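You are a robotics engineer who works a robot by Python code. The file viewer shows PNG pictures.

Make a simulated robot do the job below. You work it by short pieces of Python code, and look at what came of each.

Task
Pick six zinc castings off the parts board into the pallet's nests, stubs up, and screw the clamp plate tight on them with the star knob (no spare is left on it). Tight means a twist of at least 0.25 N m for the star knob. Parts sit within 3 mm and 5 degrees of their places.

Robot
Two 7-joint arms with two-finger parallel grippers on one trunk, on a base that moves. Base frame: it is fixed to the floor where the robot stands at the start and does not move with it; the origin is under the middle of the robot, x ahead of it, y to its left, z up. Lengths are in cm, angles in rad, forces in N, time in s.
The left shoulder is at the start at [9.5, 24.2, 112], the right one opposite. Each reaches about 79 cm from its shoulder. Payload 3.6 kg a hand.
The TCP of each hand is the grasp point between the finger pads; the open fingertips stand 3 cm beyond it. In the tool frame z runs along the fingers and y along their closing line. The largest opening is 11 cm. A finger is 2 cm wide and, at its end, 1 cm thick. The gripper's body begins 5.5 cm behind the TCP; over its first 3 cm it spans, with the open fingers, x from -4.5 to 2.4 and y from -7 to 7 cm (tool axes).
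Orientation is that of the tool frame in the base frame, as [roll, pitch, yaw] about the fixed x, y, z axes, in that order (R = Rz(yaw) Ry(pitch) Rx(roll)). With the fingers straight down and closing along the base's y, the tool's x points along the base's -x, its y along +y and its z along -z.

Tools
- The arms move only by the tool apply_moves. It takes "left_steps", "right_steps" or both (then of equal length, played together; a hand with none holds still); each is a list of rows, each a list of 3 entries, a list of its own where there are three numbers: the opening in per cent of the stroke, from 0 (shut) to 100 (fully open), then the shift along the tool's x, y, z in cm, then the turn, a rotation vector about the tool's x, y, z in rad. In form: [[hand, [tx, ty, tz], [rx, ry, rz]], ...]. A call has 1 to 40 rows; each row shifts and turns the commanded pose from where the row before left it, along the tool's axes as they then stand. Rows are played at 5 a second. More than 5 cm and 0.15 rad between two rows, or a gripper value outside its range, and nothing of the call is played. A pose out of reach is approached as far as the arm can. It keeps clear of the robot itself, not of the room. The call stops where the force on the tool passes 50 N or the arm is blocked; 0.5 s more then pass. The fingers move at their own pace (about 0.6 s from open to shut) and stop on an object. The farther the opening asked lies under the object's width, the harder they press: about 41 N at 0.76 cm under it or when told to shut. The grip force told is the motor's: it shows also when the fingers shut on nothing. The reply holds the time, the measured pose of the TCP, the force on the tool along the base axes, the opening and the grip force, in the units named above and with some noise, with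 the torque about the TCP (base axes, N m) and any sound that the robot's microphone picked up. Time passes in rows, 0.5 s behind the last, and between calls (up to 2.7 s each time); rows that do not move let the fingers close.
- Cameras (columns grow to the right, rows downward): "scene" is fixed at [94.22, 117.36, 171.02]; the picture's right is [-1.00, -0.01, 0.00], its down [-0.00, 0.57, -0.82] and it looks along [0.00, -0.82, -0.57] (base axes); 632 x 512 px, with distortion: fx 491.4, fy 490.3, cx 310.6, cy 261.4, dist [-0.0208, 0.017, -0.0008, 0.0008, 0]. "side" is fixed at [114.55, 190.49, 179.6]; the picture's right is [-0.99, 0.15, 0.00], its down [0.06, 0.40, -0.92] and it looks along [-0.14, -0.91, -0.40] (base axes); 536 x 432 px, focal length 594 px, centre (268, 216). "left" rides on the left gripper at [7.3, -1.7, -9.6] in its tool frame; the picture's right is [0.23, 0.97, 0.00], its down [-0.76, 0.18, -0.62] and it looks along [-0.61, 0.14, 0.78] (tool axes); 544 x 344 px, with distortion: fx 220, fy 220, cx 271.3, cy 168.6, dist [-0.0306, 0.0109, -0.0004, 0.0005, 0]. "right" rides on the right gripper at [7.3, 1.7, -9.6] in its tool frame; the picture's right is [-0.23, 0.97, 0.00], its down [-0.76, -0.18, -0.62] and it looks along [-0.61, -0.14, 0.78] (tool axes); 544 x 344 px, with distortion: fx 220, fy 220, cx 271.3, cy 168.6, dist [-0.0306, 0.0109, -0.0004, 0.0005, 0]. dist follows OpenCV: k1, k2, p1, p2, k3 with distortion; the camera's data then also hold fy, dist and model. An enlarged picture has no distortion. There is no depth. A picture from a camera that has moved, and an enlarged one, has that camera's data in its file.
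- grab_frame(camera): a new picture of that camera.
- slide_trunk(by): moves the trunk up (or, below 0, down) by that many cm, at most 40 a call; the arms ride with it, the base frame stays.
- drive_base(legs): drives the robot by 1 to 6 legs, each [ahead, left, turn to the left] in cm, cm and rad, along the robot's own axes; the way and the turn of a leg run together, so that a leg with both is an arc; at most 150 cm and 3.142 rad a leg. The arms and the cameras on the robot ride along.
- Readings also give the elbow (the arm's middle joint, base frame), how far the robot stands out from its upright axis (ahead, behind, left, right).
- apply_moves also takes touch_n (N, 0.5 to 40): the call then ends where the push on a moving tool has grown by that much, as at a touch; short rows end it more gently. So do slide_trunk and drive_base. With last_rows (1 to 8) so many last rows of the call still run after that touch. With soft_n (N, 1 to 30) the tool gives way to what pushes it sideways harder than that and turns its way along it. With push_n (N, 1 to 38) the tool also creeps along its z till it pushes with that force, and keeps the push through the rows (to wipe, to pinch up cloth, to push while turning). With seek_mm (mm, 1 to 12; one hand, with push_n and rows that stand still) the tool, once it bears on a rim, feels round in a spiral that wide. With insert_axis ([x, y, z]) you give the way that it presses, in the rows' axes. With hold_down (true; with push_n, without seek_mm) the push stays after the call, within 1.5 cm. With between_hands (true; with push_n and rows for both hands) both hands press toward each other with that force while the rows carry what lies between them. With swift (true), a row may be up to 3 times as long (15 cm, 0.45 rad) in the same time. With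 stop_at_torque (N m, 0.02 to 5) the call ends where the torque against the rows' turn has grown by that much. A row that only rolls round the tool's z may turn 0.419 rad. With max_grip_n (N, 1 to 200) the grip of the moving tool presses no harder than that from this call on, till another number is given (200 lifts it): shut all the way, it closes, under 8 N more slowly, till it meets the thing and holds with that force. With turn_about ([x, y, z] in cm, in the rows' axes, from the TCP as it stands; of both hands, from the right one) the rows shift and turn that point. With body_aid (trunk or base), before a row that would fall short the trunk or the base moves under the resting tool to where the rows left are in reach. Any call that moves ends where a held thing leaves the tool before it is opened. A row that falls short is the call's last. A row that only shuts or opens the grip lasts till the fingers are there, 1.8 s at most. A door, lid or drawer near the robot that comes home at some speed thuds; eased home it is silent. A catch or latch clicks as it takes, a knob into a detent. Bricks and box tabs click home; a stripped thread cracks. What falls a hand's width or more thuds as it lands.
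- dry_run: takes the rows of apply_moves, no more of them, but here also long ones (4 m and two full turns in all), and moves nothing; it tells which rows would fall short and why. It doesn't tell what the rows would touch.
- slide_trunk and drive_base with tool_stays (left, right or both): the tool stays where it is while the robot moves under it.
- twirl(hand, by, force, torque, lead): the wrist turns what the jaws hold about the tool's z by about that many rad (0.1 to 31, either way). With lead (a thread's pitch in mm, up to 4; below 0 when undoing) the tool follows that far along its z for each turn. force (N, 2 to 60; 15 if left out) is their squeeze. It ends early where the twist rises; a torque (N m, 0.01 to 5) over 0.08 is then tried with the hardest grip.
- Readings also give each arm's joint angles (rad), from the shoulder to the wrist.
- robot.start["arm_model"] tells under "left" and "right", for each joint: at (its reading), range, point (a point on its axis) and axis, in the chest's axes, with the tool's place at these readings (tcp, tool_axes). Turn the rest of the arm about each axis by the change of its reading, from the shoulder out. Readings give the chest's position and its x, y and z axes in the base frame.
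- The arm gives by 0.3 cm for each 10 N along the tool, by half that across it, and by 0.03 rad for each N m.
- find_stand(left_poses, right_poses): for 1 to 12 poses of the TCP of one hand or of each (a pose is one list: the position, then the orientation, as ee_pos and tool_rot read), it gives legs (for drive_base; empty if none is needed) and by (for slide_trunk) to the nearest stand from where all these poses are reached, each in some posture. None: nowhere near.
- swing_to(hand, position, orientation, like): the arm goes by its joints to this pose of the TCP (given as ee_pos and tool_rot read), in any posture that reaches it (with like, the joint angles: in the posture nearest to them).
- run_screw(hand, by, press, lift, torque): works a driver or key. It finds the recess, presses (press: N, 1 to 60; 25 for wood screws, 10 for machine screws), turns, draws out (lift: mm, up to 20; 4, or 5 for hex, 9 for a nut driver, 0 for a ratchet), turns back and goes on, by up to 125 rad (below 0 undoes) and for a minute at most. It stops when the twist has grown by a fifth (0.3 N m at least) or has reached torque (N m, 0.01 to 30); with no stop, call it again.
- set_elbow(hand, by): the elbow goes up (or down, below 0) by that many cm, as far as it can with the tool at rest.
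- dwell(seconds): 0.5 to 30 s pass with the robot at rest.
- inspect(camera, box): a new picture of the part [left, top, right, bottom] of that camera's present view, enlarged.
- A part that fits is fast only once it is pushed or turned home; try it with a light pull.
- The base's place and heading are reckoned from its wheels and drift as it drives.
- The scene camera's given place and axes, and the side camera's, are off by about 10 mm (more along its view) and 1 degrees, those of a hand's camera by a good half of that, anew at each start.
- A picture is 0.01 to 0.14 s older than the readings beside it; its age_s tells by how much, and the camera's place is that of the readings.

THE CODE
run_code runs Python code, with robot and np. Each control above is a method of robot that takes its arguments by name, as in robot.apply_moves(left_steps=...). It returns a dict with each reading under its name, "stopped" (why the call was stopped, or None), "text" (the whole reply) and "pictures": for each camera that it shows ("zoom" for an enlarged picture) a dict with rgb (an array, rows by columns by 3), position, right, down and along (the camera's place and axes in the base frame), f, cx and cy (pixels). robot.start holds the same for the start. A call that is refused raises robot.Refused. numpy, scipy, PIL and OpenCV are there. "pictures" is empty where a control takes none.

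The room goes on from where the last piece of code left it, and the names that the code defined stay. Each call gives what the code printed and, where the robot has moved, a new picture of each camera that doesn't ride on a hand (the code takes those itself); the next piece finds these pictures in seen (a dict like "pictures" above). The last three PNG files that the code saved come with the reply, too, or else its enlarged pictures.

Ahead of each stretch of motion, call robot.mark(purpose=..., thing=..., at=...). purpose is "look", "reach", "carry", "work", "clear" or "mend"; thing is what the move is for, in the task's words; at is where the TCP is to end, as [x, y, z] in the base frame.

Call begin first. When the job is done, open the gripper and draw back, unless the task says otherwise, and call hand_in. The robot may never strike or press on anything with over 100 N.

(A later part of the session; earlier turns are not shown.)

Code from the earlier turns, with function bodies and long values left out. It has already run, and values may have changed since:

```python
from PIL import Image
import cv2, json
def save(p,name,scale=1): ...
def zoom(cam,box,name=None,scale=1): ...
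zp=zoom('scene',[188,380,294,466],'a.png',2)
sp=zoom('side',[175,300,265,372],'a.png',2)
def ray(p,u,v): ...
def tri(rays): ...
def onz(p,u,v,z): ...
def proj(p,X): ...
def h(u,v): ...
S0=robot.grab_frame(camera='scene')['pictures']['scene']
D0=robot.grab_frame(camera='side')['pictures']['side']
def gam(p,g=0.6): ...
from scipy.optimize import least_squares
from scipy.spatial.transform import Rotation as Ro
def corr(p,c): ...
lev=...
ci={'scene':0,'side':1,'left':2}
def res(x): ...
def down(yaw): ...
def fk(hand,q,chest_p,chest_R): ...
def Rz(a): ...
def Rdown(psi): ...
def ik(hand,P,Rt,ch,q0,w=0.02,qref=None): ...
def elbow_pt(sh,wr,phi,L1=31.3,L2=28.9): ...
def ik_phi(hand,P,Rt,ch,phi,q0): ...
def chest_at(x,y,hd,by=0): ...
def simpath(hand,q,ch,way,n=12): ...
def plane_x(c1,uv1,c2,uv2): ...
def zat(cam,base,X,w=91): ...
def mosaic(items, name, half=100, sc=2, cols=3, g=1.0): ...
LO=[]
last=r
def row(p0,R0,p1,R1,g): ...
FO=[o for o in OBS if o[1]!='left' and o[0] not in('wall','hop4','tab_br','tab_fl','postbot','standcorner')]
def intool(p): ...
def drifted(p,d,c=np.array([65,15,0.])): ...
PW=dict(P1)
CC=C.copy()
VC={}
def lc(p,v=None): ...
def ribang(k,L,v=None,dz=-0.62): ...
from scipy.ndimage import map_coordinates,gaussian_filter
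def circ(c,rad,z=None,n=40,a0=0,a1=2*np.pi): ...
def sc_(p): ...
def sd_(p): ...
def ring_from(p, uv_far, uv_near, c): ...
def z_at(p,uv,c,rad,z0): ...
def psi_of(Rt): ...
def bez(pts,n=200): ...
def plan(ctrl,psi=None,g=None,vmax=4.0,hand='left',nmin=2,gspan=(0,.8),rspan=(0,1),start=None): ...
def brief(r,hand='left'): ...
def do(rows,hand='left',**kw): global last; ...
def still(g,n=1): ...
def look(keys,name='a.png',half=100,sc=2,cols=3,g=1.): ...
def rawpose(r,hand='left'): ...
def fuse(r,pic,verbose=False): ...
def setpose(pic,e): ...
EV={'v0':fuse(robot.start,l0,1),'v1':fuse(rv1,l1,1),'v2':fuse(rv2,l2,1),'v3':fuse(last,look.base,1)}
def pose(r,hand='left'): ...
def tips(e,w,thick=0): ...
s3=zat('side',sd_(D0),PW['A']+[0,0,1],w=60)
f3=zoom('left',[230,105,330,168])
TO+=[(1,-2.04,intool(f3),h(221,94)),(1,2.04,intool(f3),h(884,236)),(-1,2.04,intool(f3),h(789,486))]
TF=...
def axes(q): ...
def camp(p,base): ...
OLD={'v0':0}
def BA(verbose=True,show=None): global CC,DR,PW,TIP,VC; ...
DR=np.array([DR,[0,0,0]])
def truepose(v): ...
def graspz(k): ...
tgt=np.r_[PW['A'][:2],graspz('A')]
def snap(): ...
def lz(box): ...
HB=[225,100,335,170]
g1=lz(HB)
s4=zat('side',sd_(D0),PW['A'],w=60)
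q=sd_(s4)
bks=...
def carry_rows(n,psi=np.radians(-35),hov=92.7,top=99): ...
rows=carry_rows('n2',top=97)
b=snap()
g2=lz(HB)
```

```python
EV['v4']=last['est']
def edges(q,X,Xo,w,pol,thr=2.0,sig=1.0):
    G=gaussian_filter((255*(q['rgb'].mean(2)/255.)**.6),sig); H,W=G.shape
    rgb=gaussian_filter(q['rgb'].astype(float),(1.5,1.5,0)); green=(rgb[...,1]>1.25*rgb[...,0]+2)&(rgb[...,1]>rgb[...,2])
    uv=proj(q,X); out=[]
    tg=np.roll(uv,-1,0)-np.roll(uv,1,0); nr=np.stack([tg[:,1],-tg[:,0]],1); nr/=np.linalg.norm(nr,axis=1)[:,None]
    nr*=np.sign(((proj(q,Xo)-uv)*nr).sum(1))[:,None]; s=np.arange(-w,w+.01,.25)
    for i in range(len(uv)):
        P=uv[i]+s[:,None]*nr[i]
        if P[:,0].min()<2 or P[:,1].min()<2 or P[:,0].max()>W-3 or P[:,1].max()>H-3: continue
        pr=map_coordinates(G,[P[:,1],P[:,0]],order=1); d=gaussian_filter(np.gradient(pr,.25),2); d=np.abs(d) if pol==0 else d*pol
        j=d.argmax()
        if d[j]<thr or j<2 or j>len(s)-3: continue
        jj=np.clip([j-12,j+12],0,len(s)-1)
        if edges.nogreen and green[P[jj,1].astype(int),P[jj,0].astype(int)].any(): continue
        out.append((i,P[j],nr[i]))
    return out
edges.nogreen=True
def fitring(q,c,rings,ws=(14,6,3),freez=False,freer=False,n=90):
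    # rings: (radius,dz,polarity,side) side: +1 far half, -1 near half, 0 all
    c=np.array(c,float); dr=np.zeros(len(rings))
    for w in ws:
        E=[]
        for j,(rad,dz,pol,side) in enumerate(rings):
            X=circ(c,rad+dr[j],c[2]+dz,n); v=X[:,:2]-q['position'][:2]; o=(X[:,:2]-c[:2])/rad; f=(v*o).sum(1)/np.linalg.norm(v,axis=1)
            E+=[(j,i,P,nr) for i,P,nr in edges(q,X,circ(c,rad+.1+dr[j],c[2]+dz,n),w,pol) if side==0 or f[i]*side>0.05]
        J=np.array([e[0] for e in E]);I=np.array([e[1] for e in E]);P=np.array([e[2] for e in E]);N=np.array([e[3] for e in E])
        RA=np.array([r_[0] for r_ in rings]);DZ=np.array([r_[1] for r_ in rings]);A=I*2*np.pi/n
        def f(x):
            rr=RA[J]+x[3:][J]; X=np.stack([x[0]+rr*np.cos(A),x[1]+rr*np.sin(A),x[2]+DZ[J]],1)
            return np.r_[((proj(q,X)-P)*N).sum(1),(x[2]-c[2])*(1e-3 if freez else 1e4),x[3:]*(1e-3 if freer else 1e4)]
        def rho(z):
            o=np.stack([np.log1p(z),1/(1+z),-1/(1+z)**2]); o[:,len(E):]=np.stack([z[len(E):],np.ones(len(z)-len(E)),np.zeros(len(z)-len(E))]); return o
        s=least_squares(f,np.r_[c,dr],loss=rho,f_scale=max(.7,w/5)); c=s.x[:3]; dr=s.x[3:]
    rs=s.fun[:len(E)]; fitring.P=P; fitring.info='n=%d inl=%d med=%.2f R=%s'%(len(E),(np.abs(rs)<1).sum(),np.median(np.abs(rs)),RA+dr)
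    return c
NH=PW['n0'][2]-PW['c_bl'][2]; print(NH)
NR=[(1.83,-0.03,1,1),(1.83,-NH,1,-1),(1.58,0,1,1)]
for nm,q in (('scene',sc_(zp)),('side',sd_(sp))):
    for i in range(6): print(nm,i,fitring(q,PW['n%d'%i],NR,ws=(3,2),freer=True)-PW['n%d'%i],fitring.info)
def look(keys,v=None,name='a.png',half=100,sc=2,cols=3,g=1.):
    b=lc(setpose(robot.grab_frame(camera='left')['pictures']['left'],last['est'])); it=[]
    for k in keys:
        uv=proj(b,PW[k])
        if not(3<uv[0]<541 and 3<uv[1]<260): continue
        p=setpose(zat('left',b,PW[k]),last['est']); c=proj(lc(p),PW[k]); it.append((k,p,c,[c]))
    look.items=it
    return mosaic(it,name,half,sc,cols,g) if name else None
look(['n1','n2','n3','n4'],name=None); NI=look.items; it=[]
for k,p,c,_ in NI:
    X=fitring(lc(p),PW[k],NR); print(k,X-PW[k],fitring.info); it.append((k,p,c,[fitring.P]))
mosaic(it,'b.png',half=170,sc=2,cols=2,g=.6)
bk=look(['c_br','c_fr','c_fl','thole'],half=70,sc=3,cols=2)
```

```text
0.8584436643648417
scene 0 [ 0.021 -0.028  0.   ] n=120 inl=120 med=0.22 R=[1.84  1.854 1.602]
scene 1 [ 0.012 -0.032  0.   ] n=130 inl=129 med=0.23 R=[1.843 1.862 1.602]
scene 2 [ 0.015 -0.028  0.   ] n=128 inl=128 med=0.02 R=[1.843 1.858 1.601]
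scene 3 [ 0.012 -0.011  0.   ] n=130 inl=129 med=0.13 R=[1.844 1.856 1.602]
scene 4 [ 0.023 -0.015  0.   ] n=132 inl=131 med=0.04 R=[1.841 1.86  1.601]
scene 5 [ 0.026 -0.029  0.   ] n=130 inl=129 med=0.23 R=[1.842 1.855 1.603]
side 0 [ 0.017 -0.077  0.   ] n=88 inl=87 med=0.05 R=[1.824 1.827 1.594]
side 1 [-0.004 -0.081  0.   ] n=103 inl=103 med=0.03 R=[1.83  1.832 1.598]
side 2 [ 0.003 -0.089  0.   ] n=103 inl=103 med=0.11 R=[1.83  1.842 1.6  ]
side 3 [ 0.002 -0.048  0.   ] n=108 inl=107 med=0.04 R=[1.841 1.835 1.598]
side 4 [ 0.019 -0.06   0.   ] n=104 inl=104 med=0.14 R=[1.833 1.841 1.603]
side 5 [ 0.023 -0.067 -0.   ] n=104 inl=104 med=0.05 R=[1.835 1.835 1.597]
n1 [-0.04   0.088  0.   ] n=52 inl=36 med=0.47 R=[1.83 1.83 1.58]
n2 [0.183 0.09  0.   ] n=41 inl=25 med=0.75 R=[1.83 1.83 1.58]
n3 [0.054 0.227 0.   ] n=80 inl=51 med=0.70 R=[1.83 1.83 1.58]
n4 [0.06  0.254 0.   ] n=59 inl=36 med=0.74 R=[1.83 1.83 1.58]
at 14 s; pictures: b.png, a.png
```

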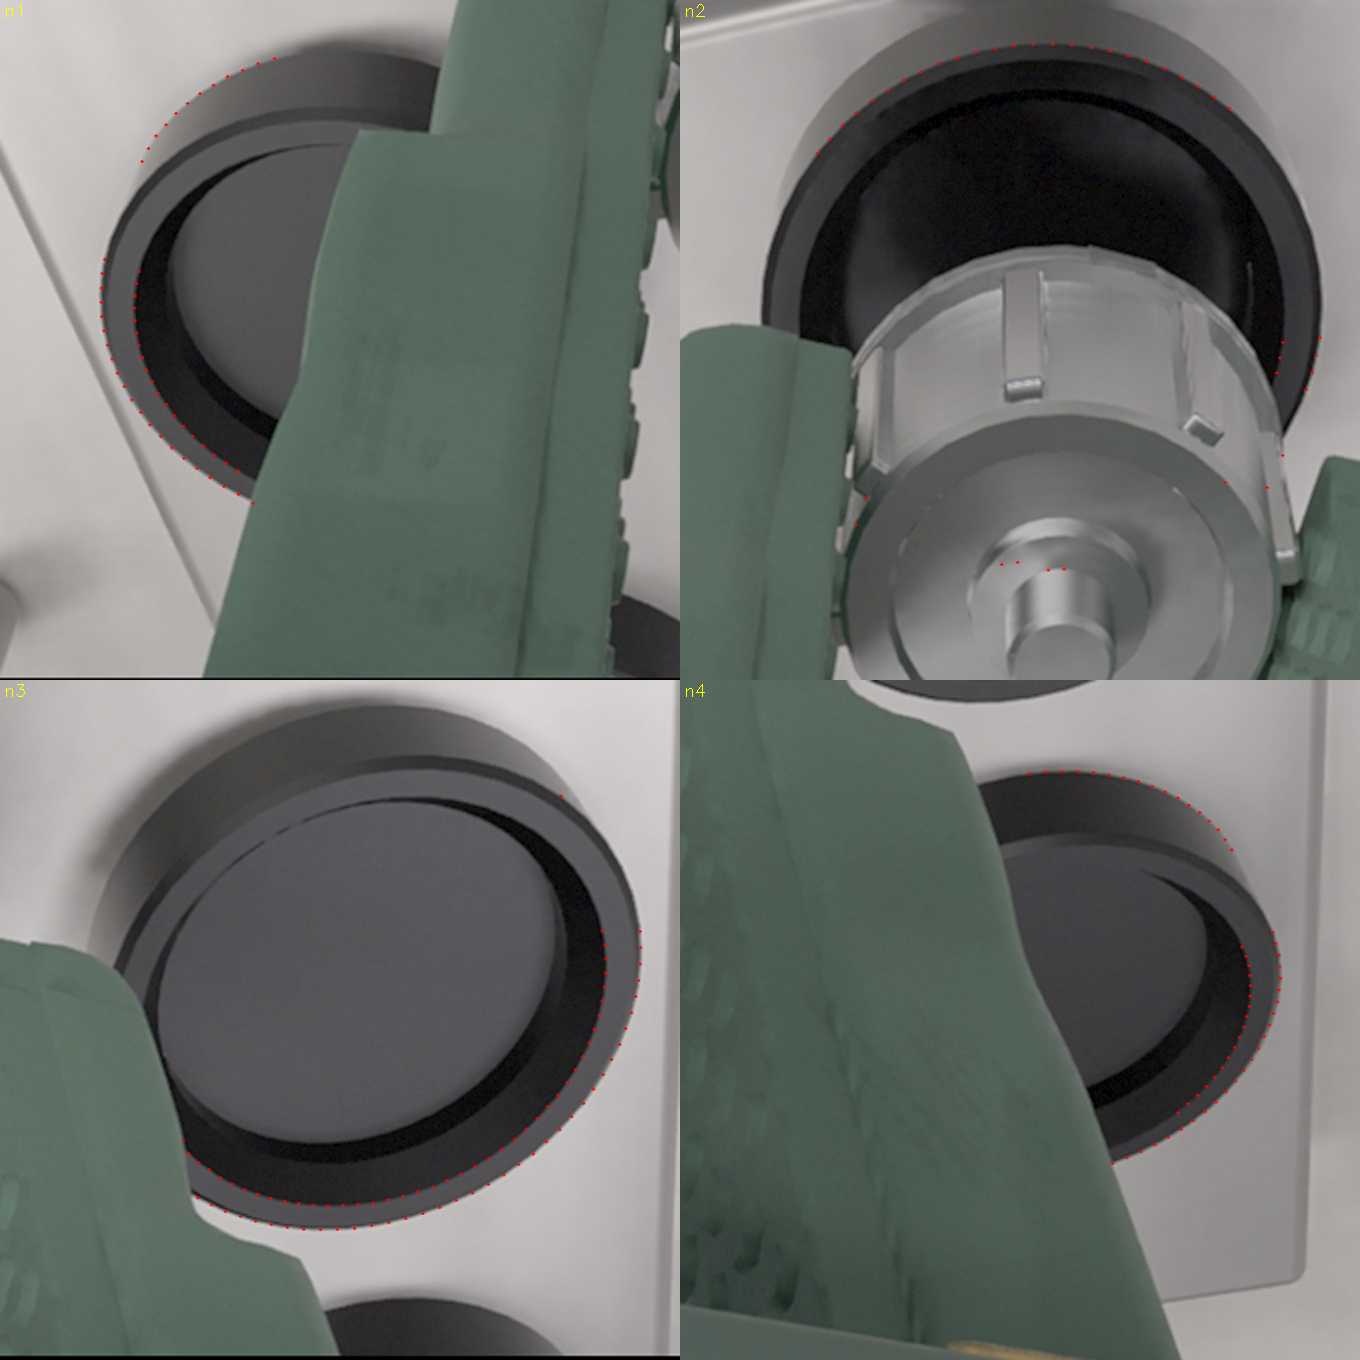

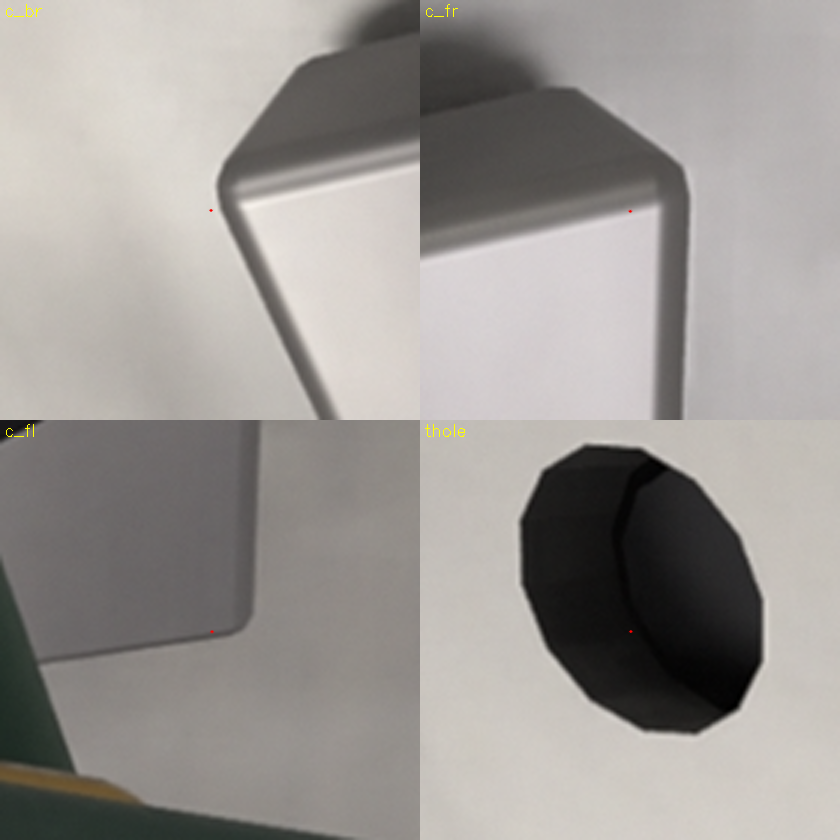

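```python
NRf=[(1.85,-0.05,1,1),(1.85,-NH,1,-1),(1.60,0,1,1)]
NRh=[(1.85,-0.055,1,0),(1.60,0,1,0)]
for j,o in enumerate(FO):
    if o[0][0]=='n':
        q=corr(o[2],CC[ci[o[1]]]); X=fitring(q,PW[o[0]],NRf,ws=(3,2)); FO[j]=(o[0],o[1],o[2],proj(q,X),0.3)
    if o[0][:2]=='c_': FO[j]=o[:4]+(1.5,)
it=[]
for k,p,c,_ in NI:
    X=fitring(lc(p),PW[k]+[0,.15,0],NRh,ws=(8,4,2.5)); print(k,X-PW[k],fitring.info); it.append((k,p,c,[fitring.P]))
    X2=fitring(lc(p),X,NRh,ws=(4,2.5),freez=True); print('   z free',X2-PW[k],fitring.info)
    LO.append((k,'v4',p,proj(lc(p),X2 if k in('n2','n3') else X),1.0 if k in('n2','n3') else 2.))
k,p,uv=bk(642,589); X=fitring(lc(p),onz(lc(p),*uv,PW[k][2]),[(0.45,0,1,0)],freer=True); print(X-PW[k],fitring.info); LO.append((k,'v4',p,proj(lc(p),X),1.))
for xy in [(234,200),(668,196)]:
    k,p,uv=bk(*xy); LO.append((k,'v4',p,uv,3.))
BA(show=['A','B','seam','studtop','hub']+['n%d'%i for i in range(6)])
e=truepose('v4'); print(e[0],EV['v4'][0],Ro.from_matrix(e[1]).as_euler('xyz'))
def tcam(p): return corr(intool(p),CC[2])
st=onz(tcam(g2),*h(531,415),1.56); print('stub in tool',st)
edges.nogreen=True
ct=fitring(tcam(g1),st+[0,0,.56],[(1.21,0,-1,1)],ws=(5,3),freer=True); print(ct,fitring.info)
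def held_overlay(e,st,n):
    it=[]
    top=e[0]+e[1]@st; bot=e[0]+e[1]@(st+[0,0,2.3]); print('casting bottom',bot,'nest',PW[n],'diff',PW[n]-bot)
    for cam,f,b0 in(('scene',sc_,S0),('side',sd_,D0)):
        p=zat(cam,f(b0),bot,w=70); q=f(p)
        it.append((cam,p,proj(q,bot),[proj(q,circ(bot,1.34,n=24)),proj(q,top),proj(q,circ(PW[n],1.6,n=24)),proj(q,tips(e,2.63+2*TIP[2]))]))
    return mosaic(it,'a.png',half=125,sc=3,cols=2,g=.6)
bks=held_overlay(e,st,'n2')
```

```text
n1 [-0.023  0.099  0.   ] n=77 inl=66 med=0.26 R=[1.85 1.6 ]
   z free [-0.146  0.24   0.267] n=78 inl=78 med=0.22 R=[1.85 1.6 ]
n2 [-0.045  0.169  0.   ] n=108 inl=76 med=0.66 R=[1.85 1.6 ]
   z free [-0.096  0.182  0.165] n=107 inl=105 med=0.28 R=[1.85 1.6 ]
n3 [0.027 0.231 0.   ] n=108 inl=84 med=0.41 R=[1.85 1.6 ]
   z free [-0.112  0.192  0.193] n=141 inl=141 med=0.26 R=[1.85 1.6 ]
n4 [0.098 0.23  0.   ] n=70 inl=64 med=0.31 R=[1.85 1.6 ]
   z free [-0.214  0.179  0.32 ] n=69 inl=68 med=0.27 R=[1.85 1.6 ]
[-0.087  0.127  0.   ] n=90 inl=90 med=0.23 R=[0.466]
cost 23.75682272624236 mount [-0.393  0.582 -0.929  0.003 -0.004  0.   ] sd [0.034 0.073 0.087 0.002 0.002 0.001] drift [ 0.074 -0.72   0.002  0.    -0.    -0.   ] tip [0.976 3.021 0.094]
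A [75.865 14.016 81.759] [0.041 0.046 0.115]
B [66.159 13.432 81.758] [0.043 0.047 0.115]
seam [71.843 16.983 79.406] [0.04  0.047 0.113]
studtop [107.043  55.784  92.221] [0.068 0.087 0.137]
hub [87.341 59.712 87.278] [0.061 0.088 0.145]
n0 [108.762  51.115  87.53 ] [0.071 0.06  0.124]
n1 [103.83   51.966  87.528] [0.059 0.056 0.124]
n2 [102.103  56.672  87.528] [0.057 0.053 0.124]
n3 [105.31   60.525  87.529] [0.064 0.056 0.124]
n4 [110.243  59.676  87.531] [0.075 0.059 0.124]
n5 [111.97   54.968  87.528] [0.079 0.06  0.124]
[102.365  56.533  92.948] [102.345  56.547  92.945] [ 3.133 -0.003  2.527]
stub in tool [ 0.102 -0.008  1.56 ]
[ 0.122 -0.005  2.12 ] n=31 inl=29 med=0.15 R=[1.205]
casting bottom [102.285  56.62   89.088] nest [102.103  56.672  87.528] diff [-0.182  0.052 -1.561]
at 14 s; pictures: a.png
```

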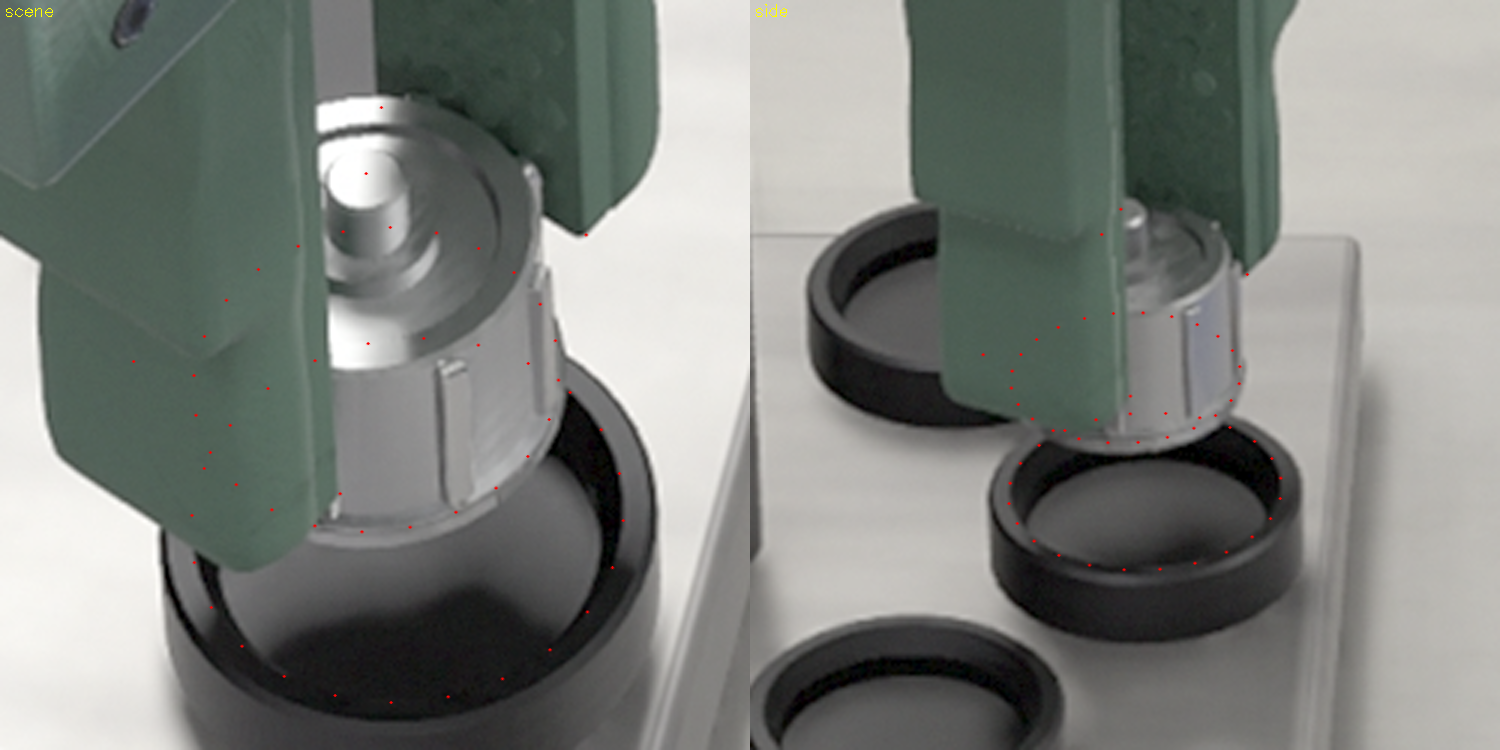

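```python
last['est']=truepose('v4'); PSI=np.radians(-35)
def place(n,st,z1,extra,g):
    Rt=Rdown(PSI); t=np.r_[(PW[n]-Rt@st)[:2],z1]
    p,_=pose(last)
    rows=plan([np.r_[t[:2],(p[2]+z1)/2],t],psi=PSI,vmax=.55,nmin=3)+[[g,[0,0,.15],[0,0,0]]]*int(round(extra/.15))
    return do(rows,touch_n=3)
place('n2',st+[.02,0,0],91.35,0.9,18)
b=snap(); print(last['est'][0]); g3=lz(HB); save(gam(g3,.6),'b.png',2)
bks=held_overlay(last['est'],st,'n2')
```

```text
t: 16.0 | left_ee_pos: [102.25, 56.55, 91.11] | left_tool_rot: [3.141, 0.001, 2.527] | left_force: [-0.5, 1.4, 1.6] | left_wrist_torque: [0.05, 0.01, -0.02] | left_gripper_width: 2.63 | left_grasp_force: 33.0 | left_joint angles: [2.122, 2.11, -1.655, 1.758, 2.234, -2.217, 1.063] | left_elbow: [81.86, 76.79, 104.39] | left joints allow a turn about the tool's z of: [4.363, -2.967] | robot x, y, heading: [32.77, 58.55, -1.247] | chest position: [35.73, 49.73, 109.32] | stopped in row 9 (left hand): the force on the tool changed by as much as was asked; the commanded pose now lies on the row's line, as far along as the tool got | STOP: stopped in row 9 (left hand): the force on the tool changed by as much as was asked; the commanded pose now lies on the row's line, as far along as the tool got
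[102.17   56.521  91.063]
casting bottom [102.088  56.575  87.203] nest [102.103  56.672  87.528] diff [0.015 0.097 0.325]
at 16 s; pictures: scene, side, b.png, a.png
```

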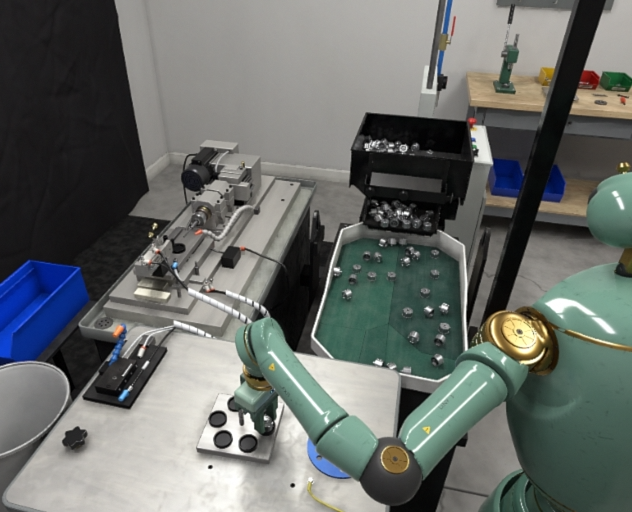

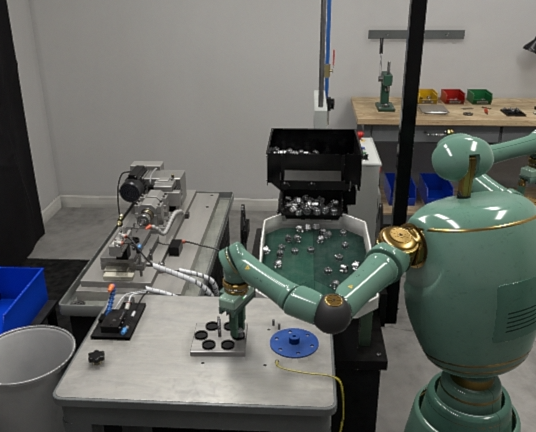

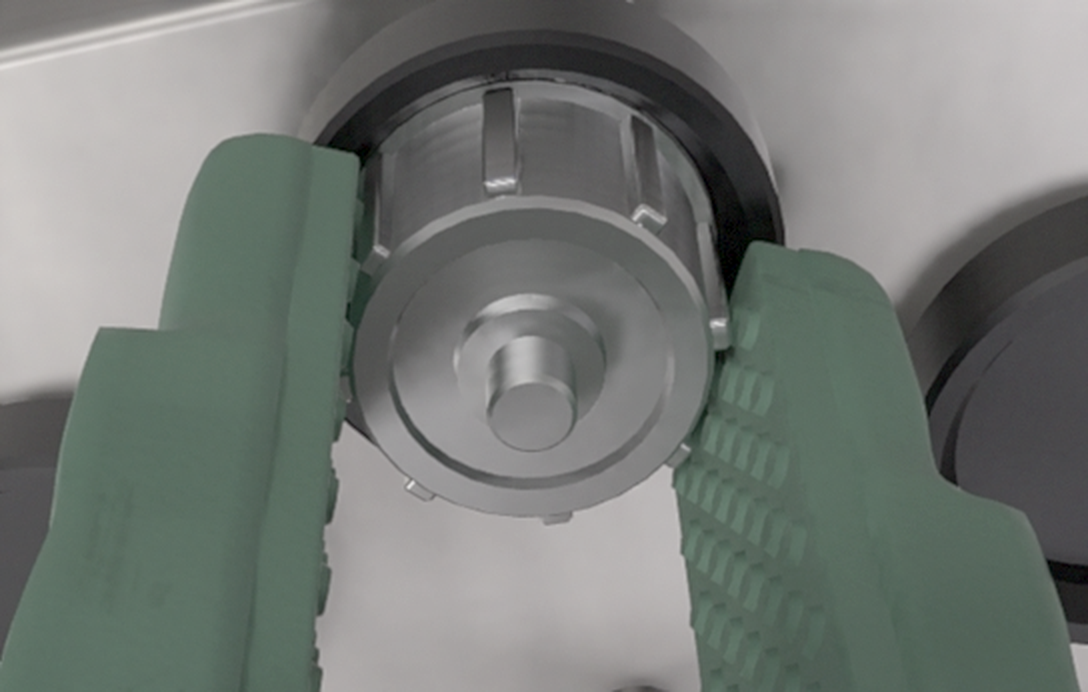

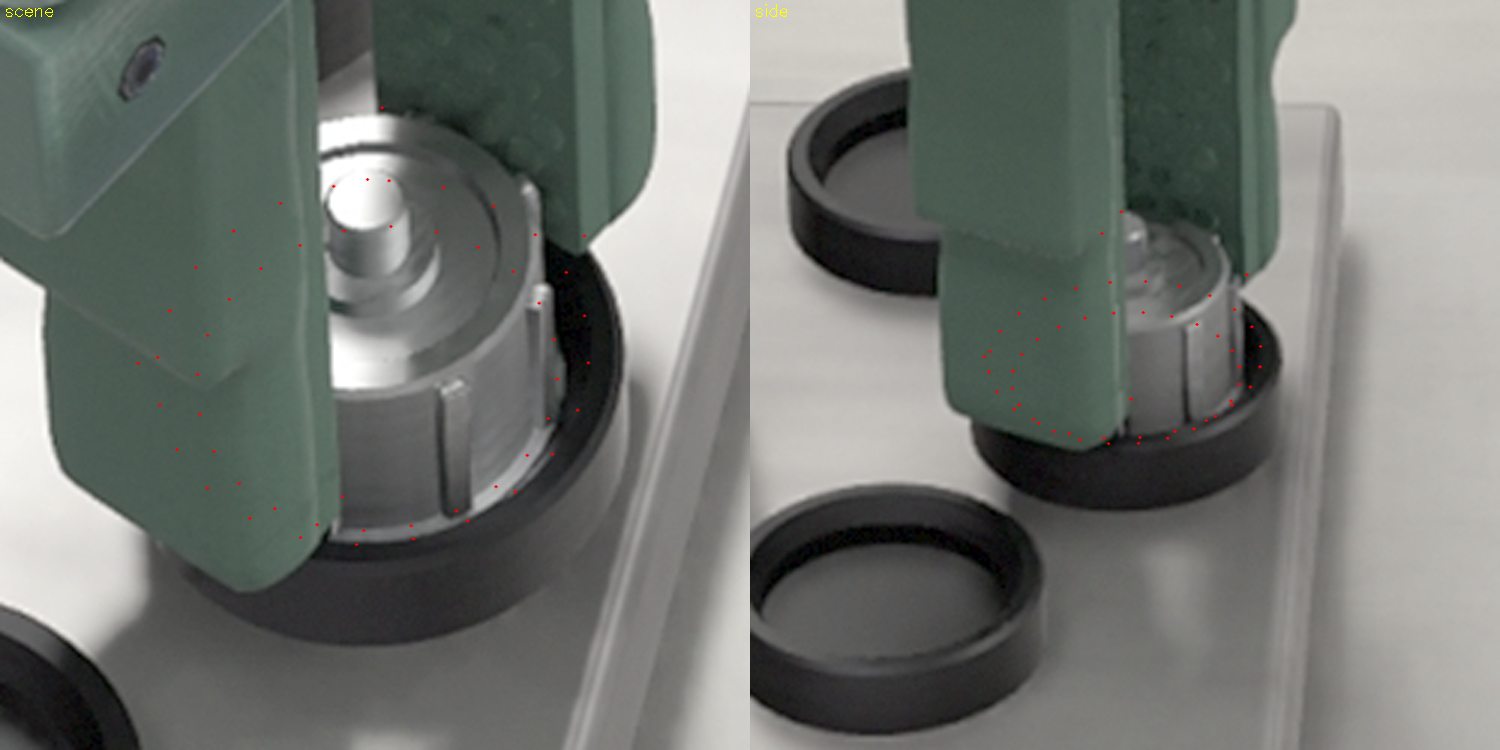

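```python
def nest_in_tool(n,freez=True,ws=(10,5,2.5),name=None):
    look([n],name=None); p=look.items[0][1]; e=last['est']; c0=e[1].T@(PW[n]-e[0])
    q=lc(p); X=fitring(q,PW[n],[(1.85,-0.055,1,-1),(1.60,0,1,-1)],ws=ws); P=fitring.P
    X2=fitring(q,X,NRh,ws=(3,2),freez=freez); print(' nest',n,'world',X-PW[n],X2-PW[n],fitring.info)
    if name: mosaic([(n,p,proj(q,X),[fitring.P])],name,half=170,sc=2,cols=1,g=.6)
    return e[1].T@(X2-e[0])
nt=nest_in_tool('n2'); print('nest in tool',nt,'stub',st)
k,p,uv=bks(366,200); o,d=ray(sc_(p),*uv); print('stub if on nest y',o+d*(PW['n2'][1]-o[1])/d[1]-PW['n2'])
zb4=zoom('scene',[385,280,491,366]); save(zb4,'a.png',2); sb4=zoom('side',[305,225,395,297]); save(sb4,'b.png',2)
for k in 'BCD': print(k,proj(sc_(zb4),PW[k])*2+.5)
```

```text
nest n2 world [ 0.027 -0.071  0.   ] [-0.017 -0.06   0.117] n=51 inl=50 med=0.18 R=[1.85 1.6 ]
nest in tool [0.125 0.022 3.418] stub [ 0.102 -0.008  1.56 ]
stub if on nest y [-0.014  0.     1.861]
B [277.675 341.722]
C [482.858 106.416]
D [712.149 524.311]
at 16 s; pictures: a.png, b.png
```

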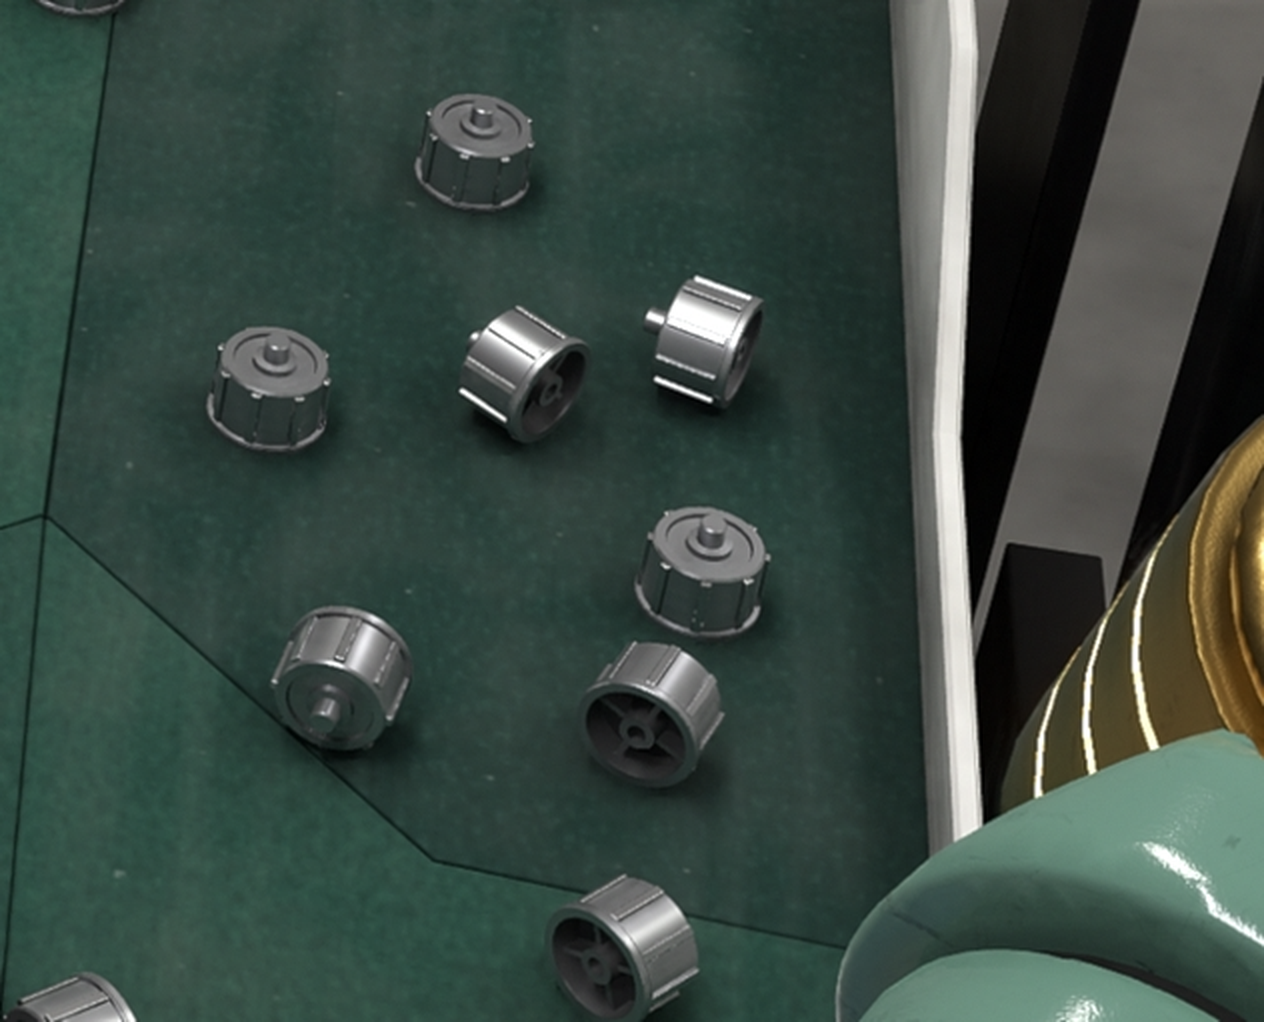

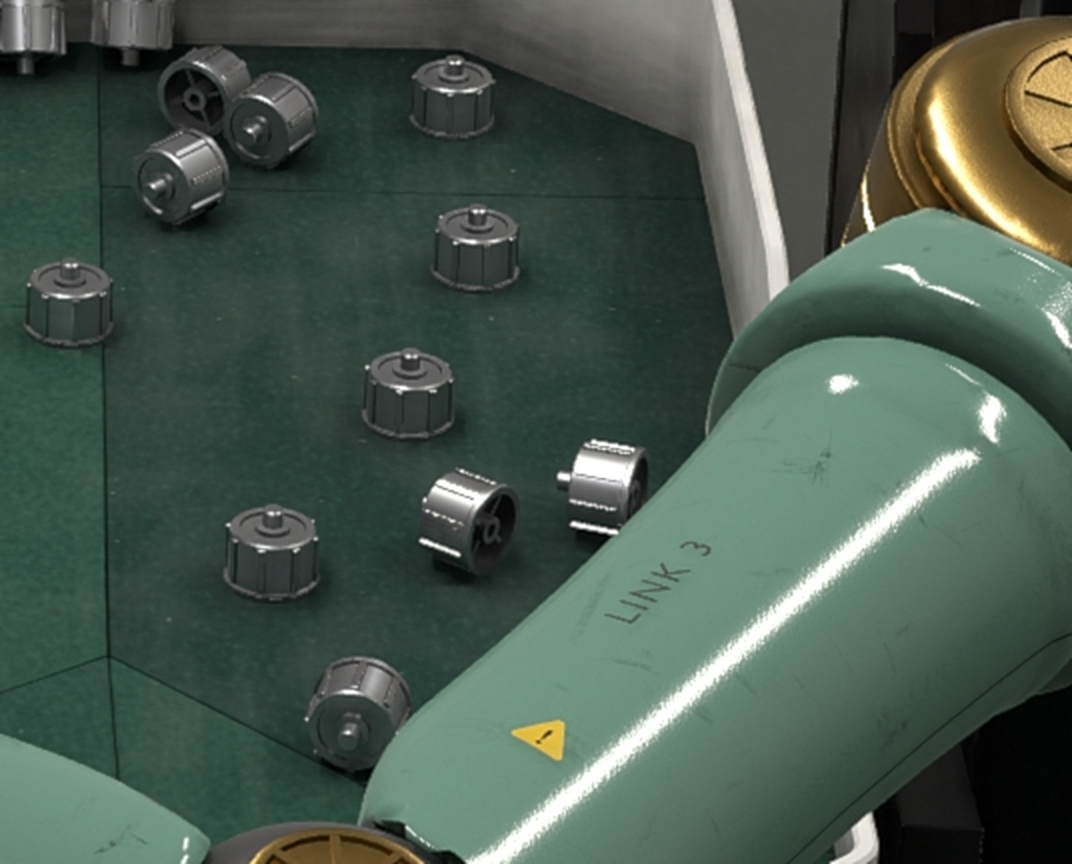

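```python
def release_and_go(k,psi,thing,top=97.5,gopen=35):
    global last
    p,Rt=pose(last); t=np.r_[PW[k][:2],graspz(k)+2.5]
    robot.mark(purpose='clear',thing='casting just set in its nest',at=p.tolist())
    do(still(gopen)); last['est']=(p,Rt)
    robot.mark(purpose='reach',thing=thing,at=(t-[0,0,2.5]).tolist())
    rows=plan([np.r_[p[:2],top-1.5],np.r_[p[:2]*.95+t[:2]*.05,top],np.r_[p[:2]*.2+t[:2]*.8,95],np.r_[t[:2],92],t],psi=psi,g=37,vmax=4.5,rspan=(.12,.9))
    d=robot.dry_run(left_steps=rows)['text']
    if 'every row' not in d: print(d); return
    do(rows); snap(); print('at',last['est'][0],'aim',t)
def find_casting(k):
    look([k],name=None); p=look.items[0][1]; q=lc(p); edges.nogreen=False
    X=fitring(q,PW[k]-[0,0,.56],[(1.205,0,-1,1)],ws=(22,10,4,2.5)); edges.nogreen=True; print(' casting',k,X+[0,0,.56]-PW[k],fitring.info)
    X=X+[0,0,.56]
    find_casting.it=(k,p,proj(q,X-[0,0,.8]),[fitring.P,proj(q,circ(X,.25,n=16))])
    return X
def pallet_pic(name='b.png'):
    p=zoom('scene',[188,380,294,466]); q=sc_(p); im=cv2.resize(gam(p,.75)['rgb'],None,fx=2,fy=2,interpolation=cv2.INTER_CUBIC)
    for i in range(6):
        c=PW['n%d'%i]
        for a in np.vstack([proj(q,circ(c,1.85,c[2]-NH,n=10,a0=.3,a1=3.6)),proj(q,c+[0,0,1.86])]): cv2.circle(im,tuple(np.round(((a+.5)*2-.5)*16).astype(int).tolist()),24,(255,0,0),-1,cv2.LINE_AA,4)
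    Image.fromarray(im).save(name); return p
release_and_go('B',np.radians(-50.2),'second zinc casting')
XB=find_casting('B'); mosaic([find_casting.it],'a.png',half=170,sc=2,cols=1,g=.7); pp1=pallet_pic()
```

```text
t: 16.6 | left_ee_pos: [102.27, 56.52, 91.06] | left_tool_rot: [-3.137, 0.004, 2.527] | left_force: [-0.2, -0.7, -0.1] | left_mean force: [-0.46, 0.84, 0.67] | left_wrist_torque: [-0.02, -0.01, 0.01] | left_gripper_width: 3.84 | left_grasp_force: 0.1 | left_joint angles: [2.128, 2.114, -1.656, 1.758, 2.234, -2.211, 1.058] | left_elbow: [81.94, 76.51, 104.5] | left joints allow a turn about the tool's z of: [4.363, -2.967] | robot x, y, heading: [32.77, 58.55, -1.247] | chest position: [35.75, 49.71, 109.32] | STOP: None
t: 21.0 | left_ee_pos: [66.29, 13.1, 86.0] | left_tool_rot: [-3.138, 0.003, 2.272] | left_force: [-0.5, 0.1, 0.9] | left_wrist_torque: [-0.03, 0.03, 0.0] | left_gripper_width: 4.1 | left_grasp_force: 0.0 | left_joint angles: [1.611, 0.665, -1.417, 1.745, 2.066, -1.981, 2.096] | left_elbow: [83.76, 36.65, 104.04] | left joints allow a turn about the tool's z of: [5.585, -1.047] | robot x, y, heading: [32.77, 58.55, -1.247] | chest position: [35.73, 49.7, 109.39] | STOP: None
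at [66.223 13.148 85.987] aim [66.159 13.432 85.778]
 casting B [0.013 0.015 0.   ] n=49 inl=47 med=0.21 R=[1.205]
at 21 s; pictures: scene, side, a.png, b.png
```

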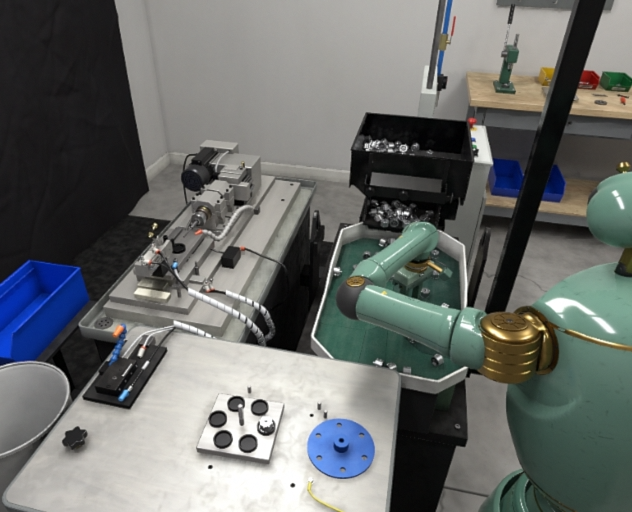

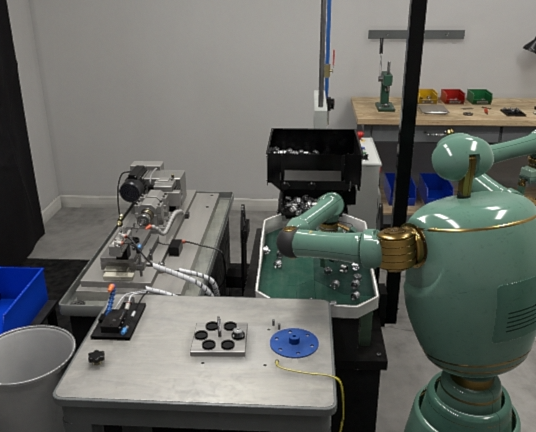

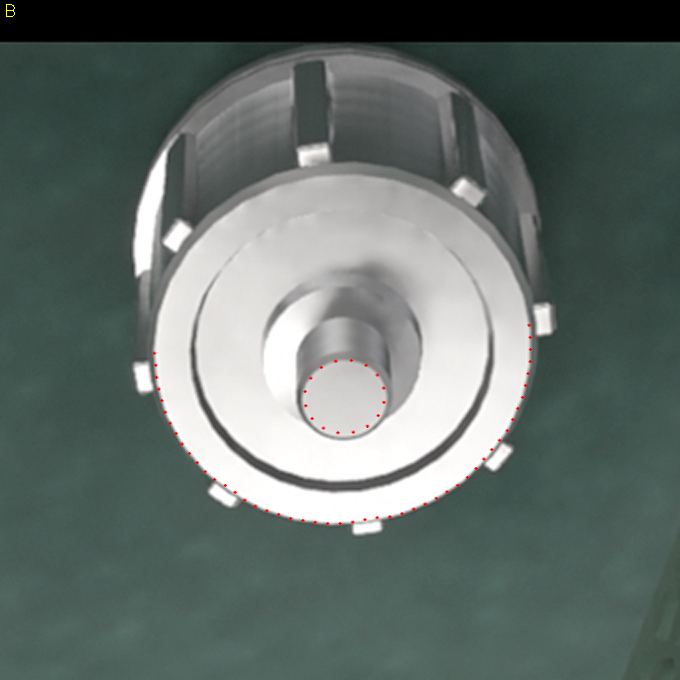

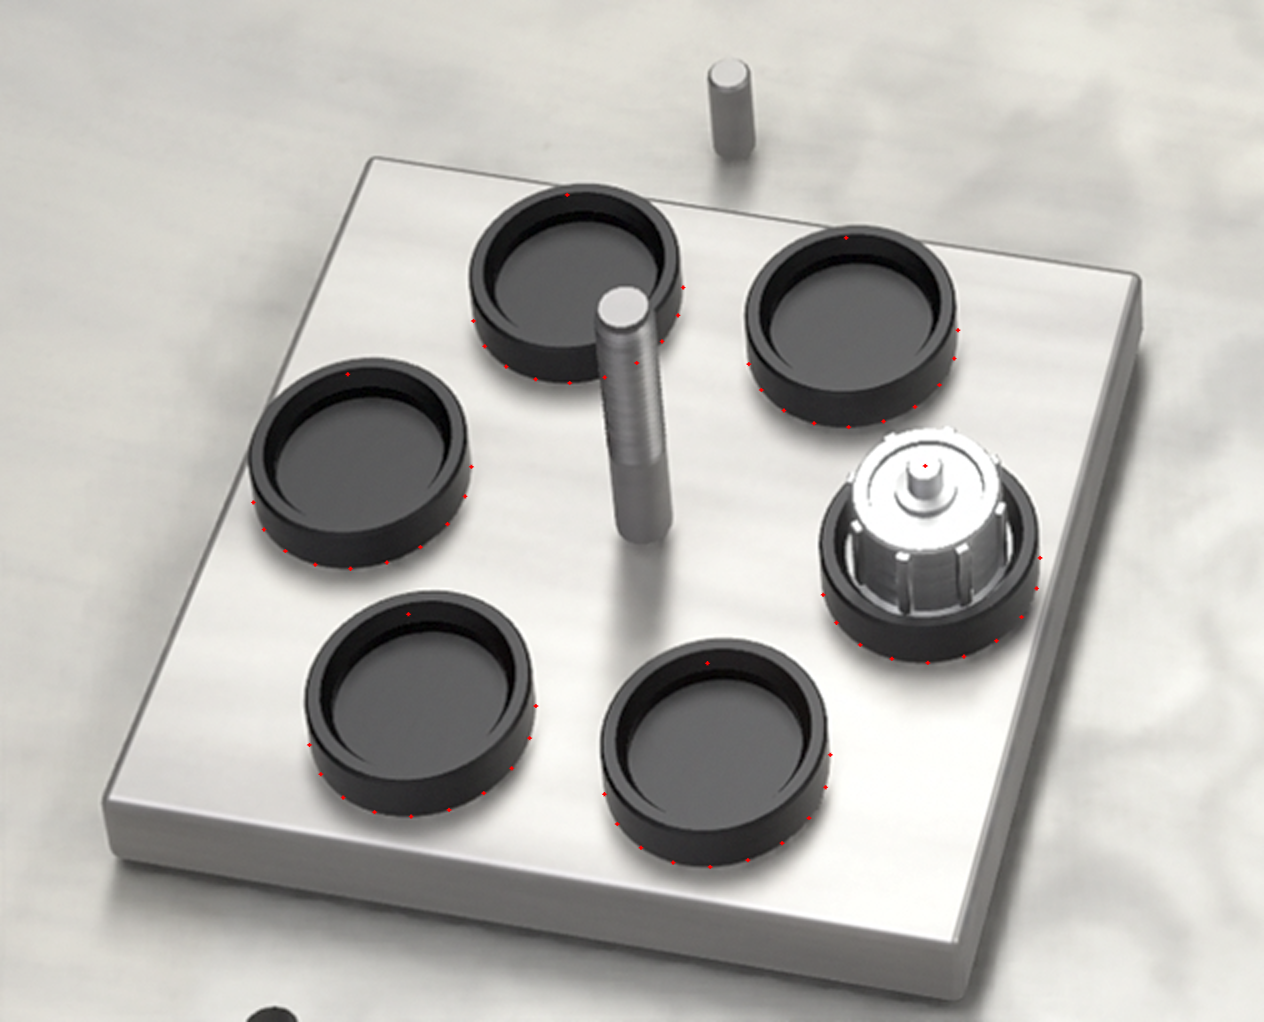

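```python
def grasp(k,X,psi):
    t=np.r_[X[:2],graspz(k)]; p,_=pose(last)
    do(plan([np.r_[t[:2],(p[2]+t[2])/2],t],psi=psi,vmax=1.2,nmin=3)+still(18,1)); snap()
    e=last['est']; g=lz(HB); z=e[0][2]-PW[k][2]; edges.nogreen=False
    ct=fitring(tcam(g),[0,0,z+.56],[(1.205,0,-1,1)],ws=(18,8,3,2)); i1=fitring.info
    ct2=fitring(tcam(g),ct,[(1.205,0,-1,1)],ws=(3,2),freez=True); edges.nogreen=True
    print(' held: stub in tool',ct-[0,0,.56],ct2-[0,0,.56],i1,fitring.info)
    return (2.5<last['left_gripper_width']<2.75 and last['left_grasp_force']>20), ct-[0,0,.56]
def carry(n,thing,st,top=98.5):
    rows=carry_rows(n,top=top,hov=92.6); pts=plan.pts; d=np.linalg.norm(pts[:,:2]-PW['studtop'][:2],axis=1)
    low=pts[:,2]-3.9<93.0; print(' stud clearance while low',d[low].min())
    dr=robot.dry_run(left_steps=rows)['text']
    assert d[low].min()>4.2 and 'every row' in dr,dr
    robot.mark(purpose='carry',thing=thing,at=[*PW[n][:2].tolist(),91.0])
    do(rows); snap(); print('at',last['est'][0],'aim',plan.end[0])
    nt=nest_in_tool(n,name='b.png'); print('nest in tool',nt,'stub',st)
    held_overlay(last['est'],st,n)
    return nt
ok,st=grasp('B',XB,np.radians(-50.2))
if ok: nt=carry('n3','second zinc casting to its nest',st)
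```

```text
t: 22.8 | left_ee_pos: [66.26, 13.41, 83.31] | left_tool_rot: [-3.138, -0.001, 2.265] | left_force: [0.7, 0.6, -0.1] | left_wrist_torque: [0.02, 0.02, 0.01] | left_gripper_width: 2.61 | left_grasp_force: 32.1 | left_joint angles: [1.548, 0.67, -1.419, 1.747, 1.988, -1.934, 2.058] | left_elbow: [83.6, 37.18, 102.41] | left joints allow a turn about the tool's z of: [5.411, -1.047] | robot x, y, heading: [32.77, 58.55, -1.247] | chest position: [35.73, 49.71, 109.39] | STOP: None
 held: stub in tool [0.229 0.067 1.549] [0.367 0.006 1.344] n=18 inl=16 med=0.47 R=[1.205] n=20 inl=18 med=0.37 R=[1.205]
 stud clearance while low 4.68936050437327
t: 27.5 | left_ee_pos: [105.41, 60.52, 92.69] | left_tool_rot: [3.139, 0.002, 2.529] | left_force: [-0.6, 0.6, -0.2] | left_wrist_torque: [-0.05, -0.01, -0.03] | left_gripper_width: 2.61 | left_grasp_force: 32.5 | left_joint angles: [2.093, 2.103, -1.569, 1.583, 2.255, -2.276, 0.925] | left_elbow: [82.22, 76.56, 105.2] | left joints allow a turn about the tool's z of: [4.189, -2.967] | robot x, y, heading: [32.77, 58.55, -1.247] | chest position: [35.75, 49.72, 109.34] | STOP: None
at [105.382  60.504  92.727] aim [105.31   60.525  92.6  ]
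 nest n3 world [-0.009 -0.059  0.   ] [-0.058 -0.041  0.158] n=98 inl=96 med=0.30 R=[1.85 1.6 ]
nest in tool [ 0.102 -0.096  5.04 ] stub [0.229 0.067 1.549]
casting bottom [105.24   60.69   88.877] nest [105.31   60.525  87.529] diff [ 0.07  -0.165 -1.348]
at 28 s; pictures: scene, side, b.png, a.png
```

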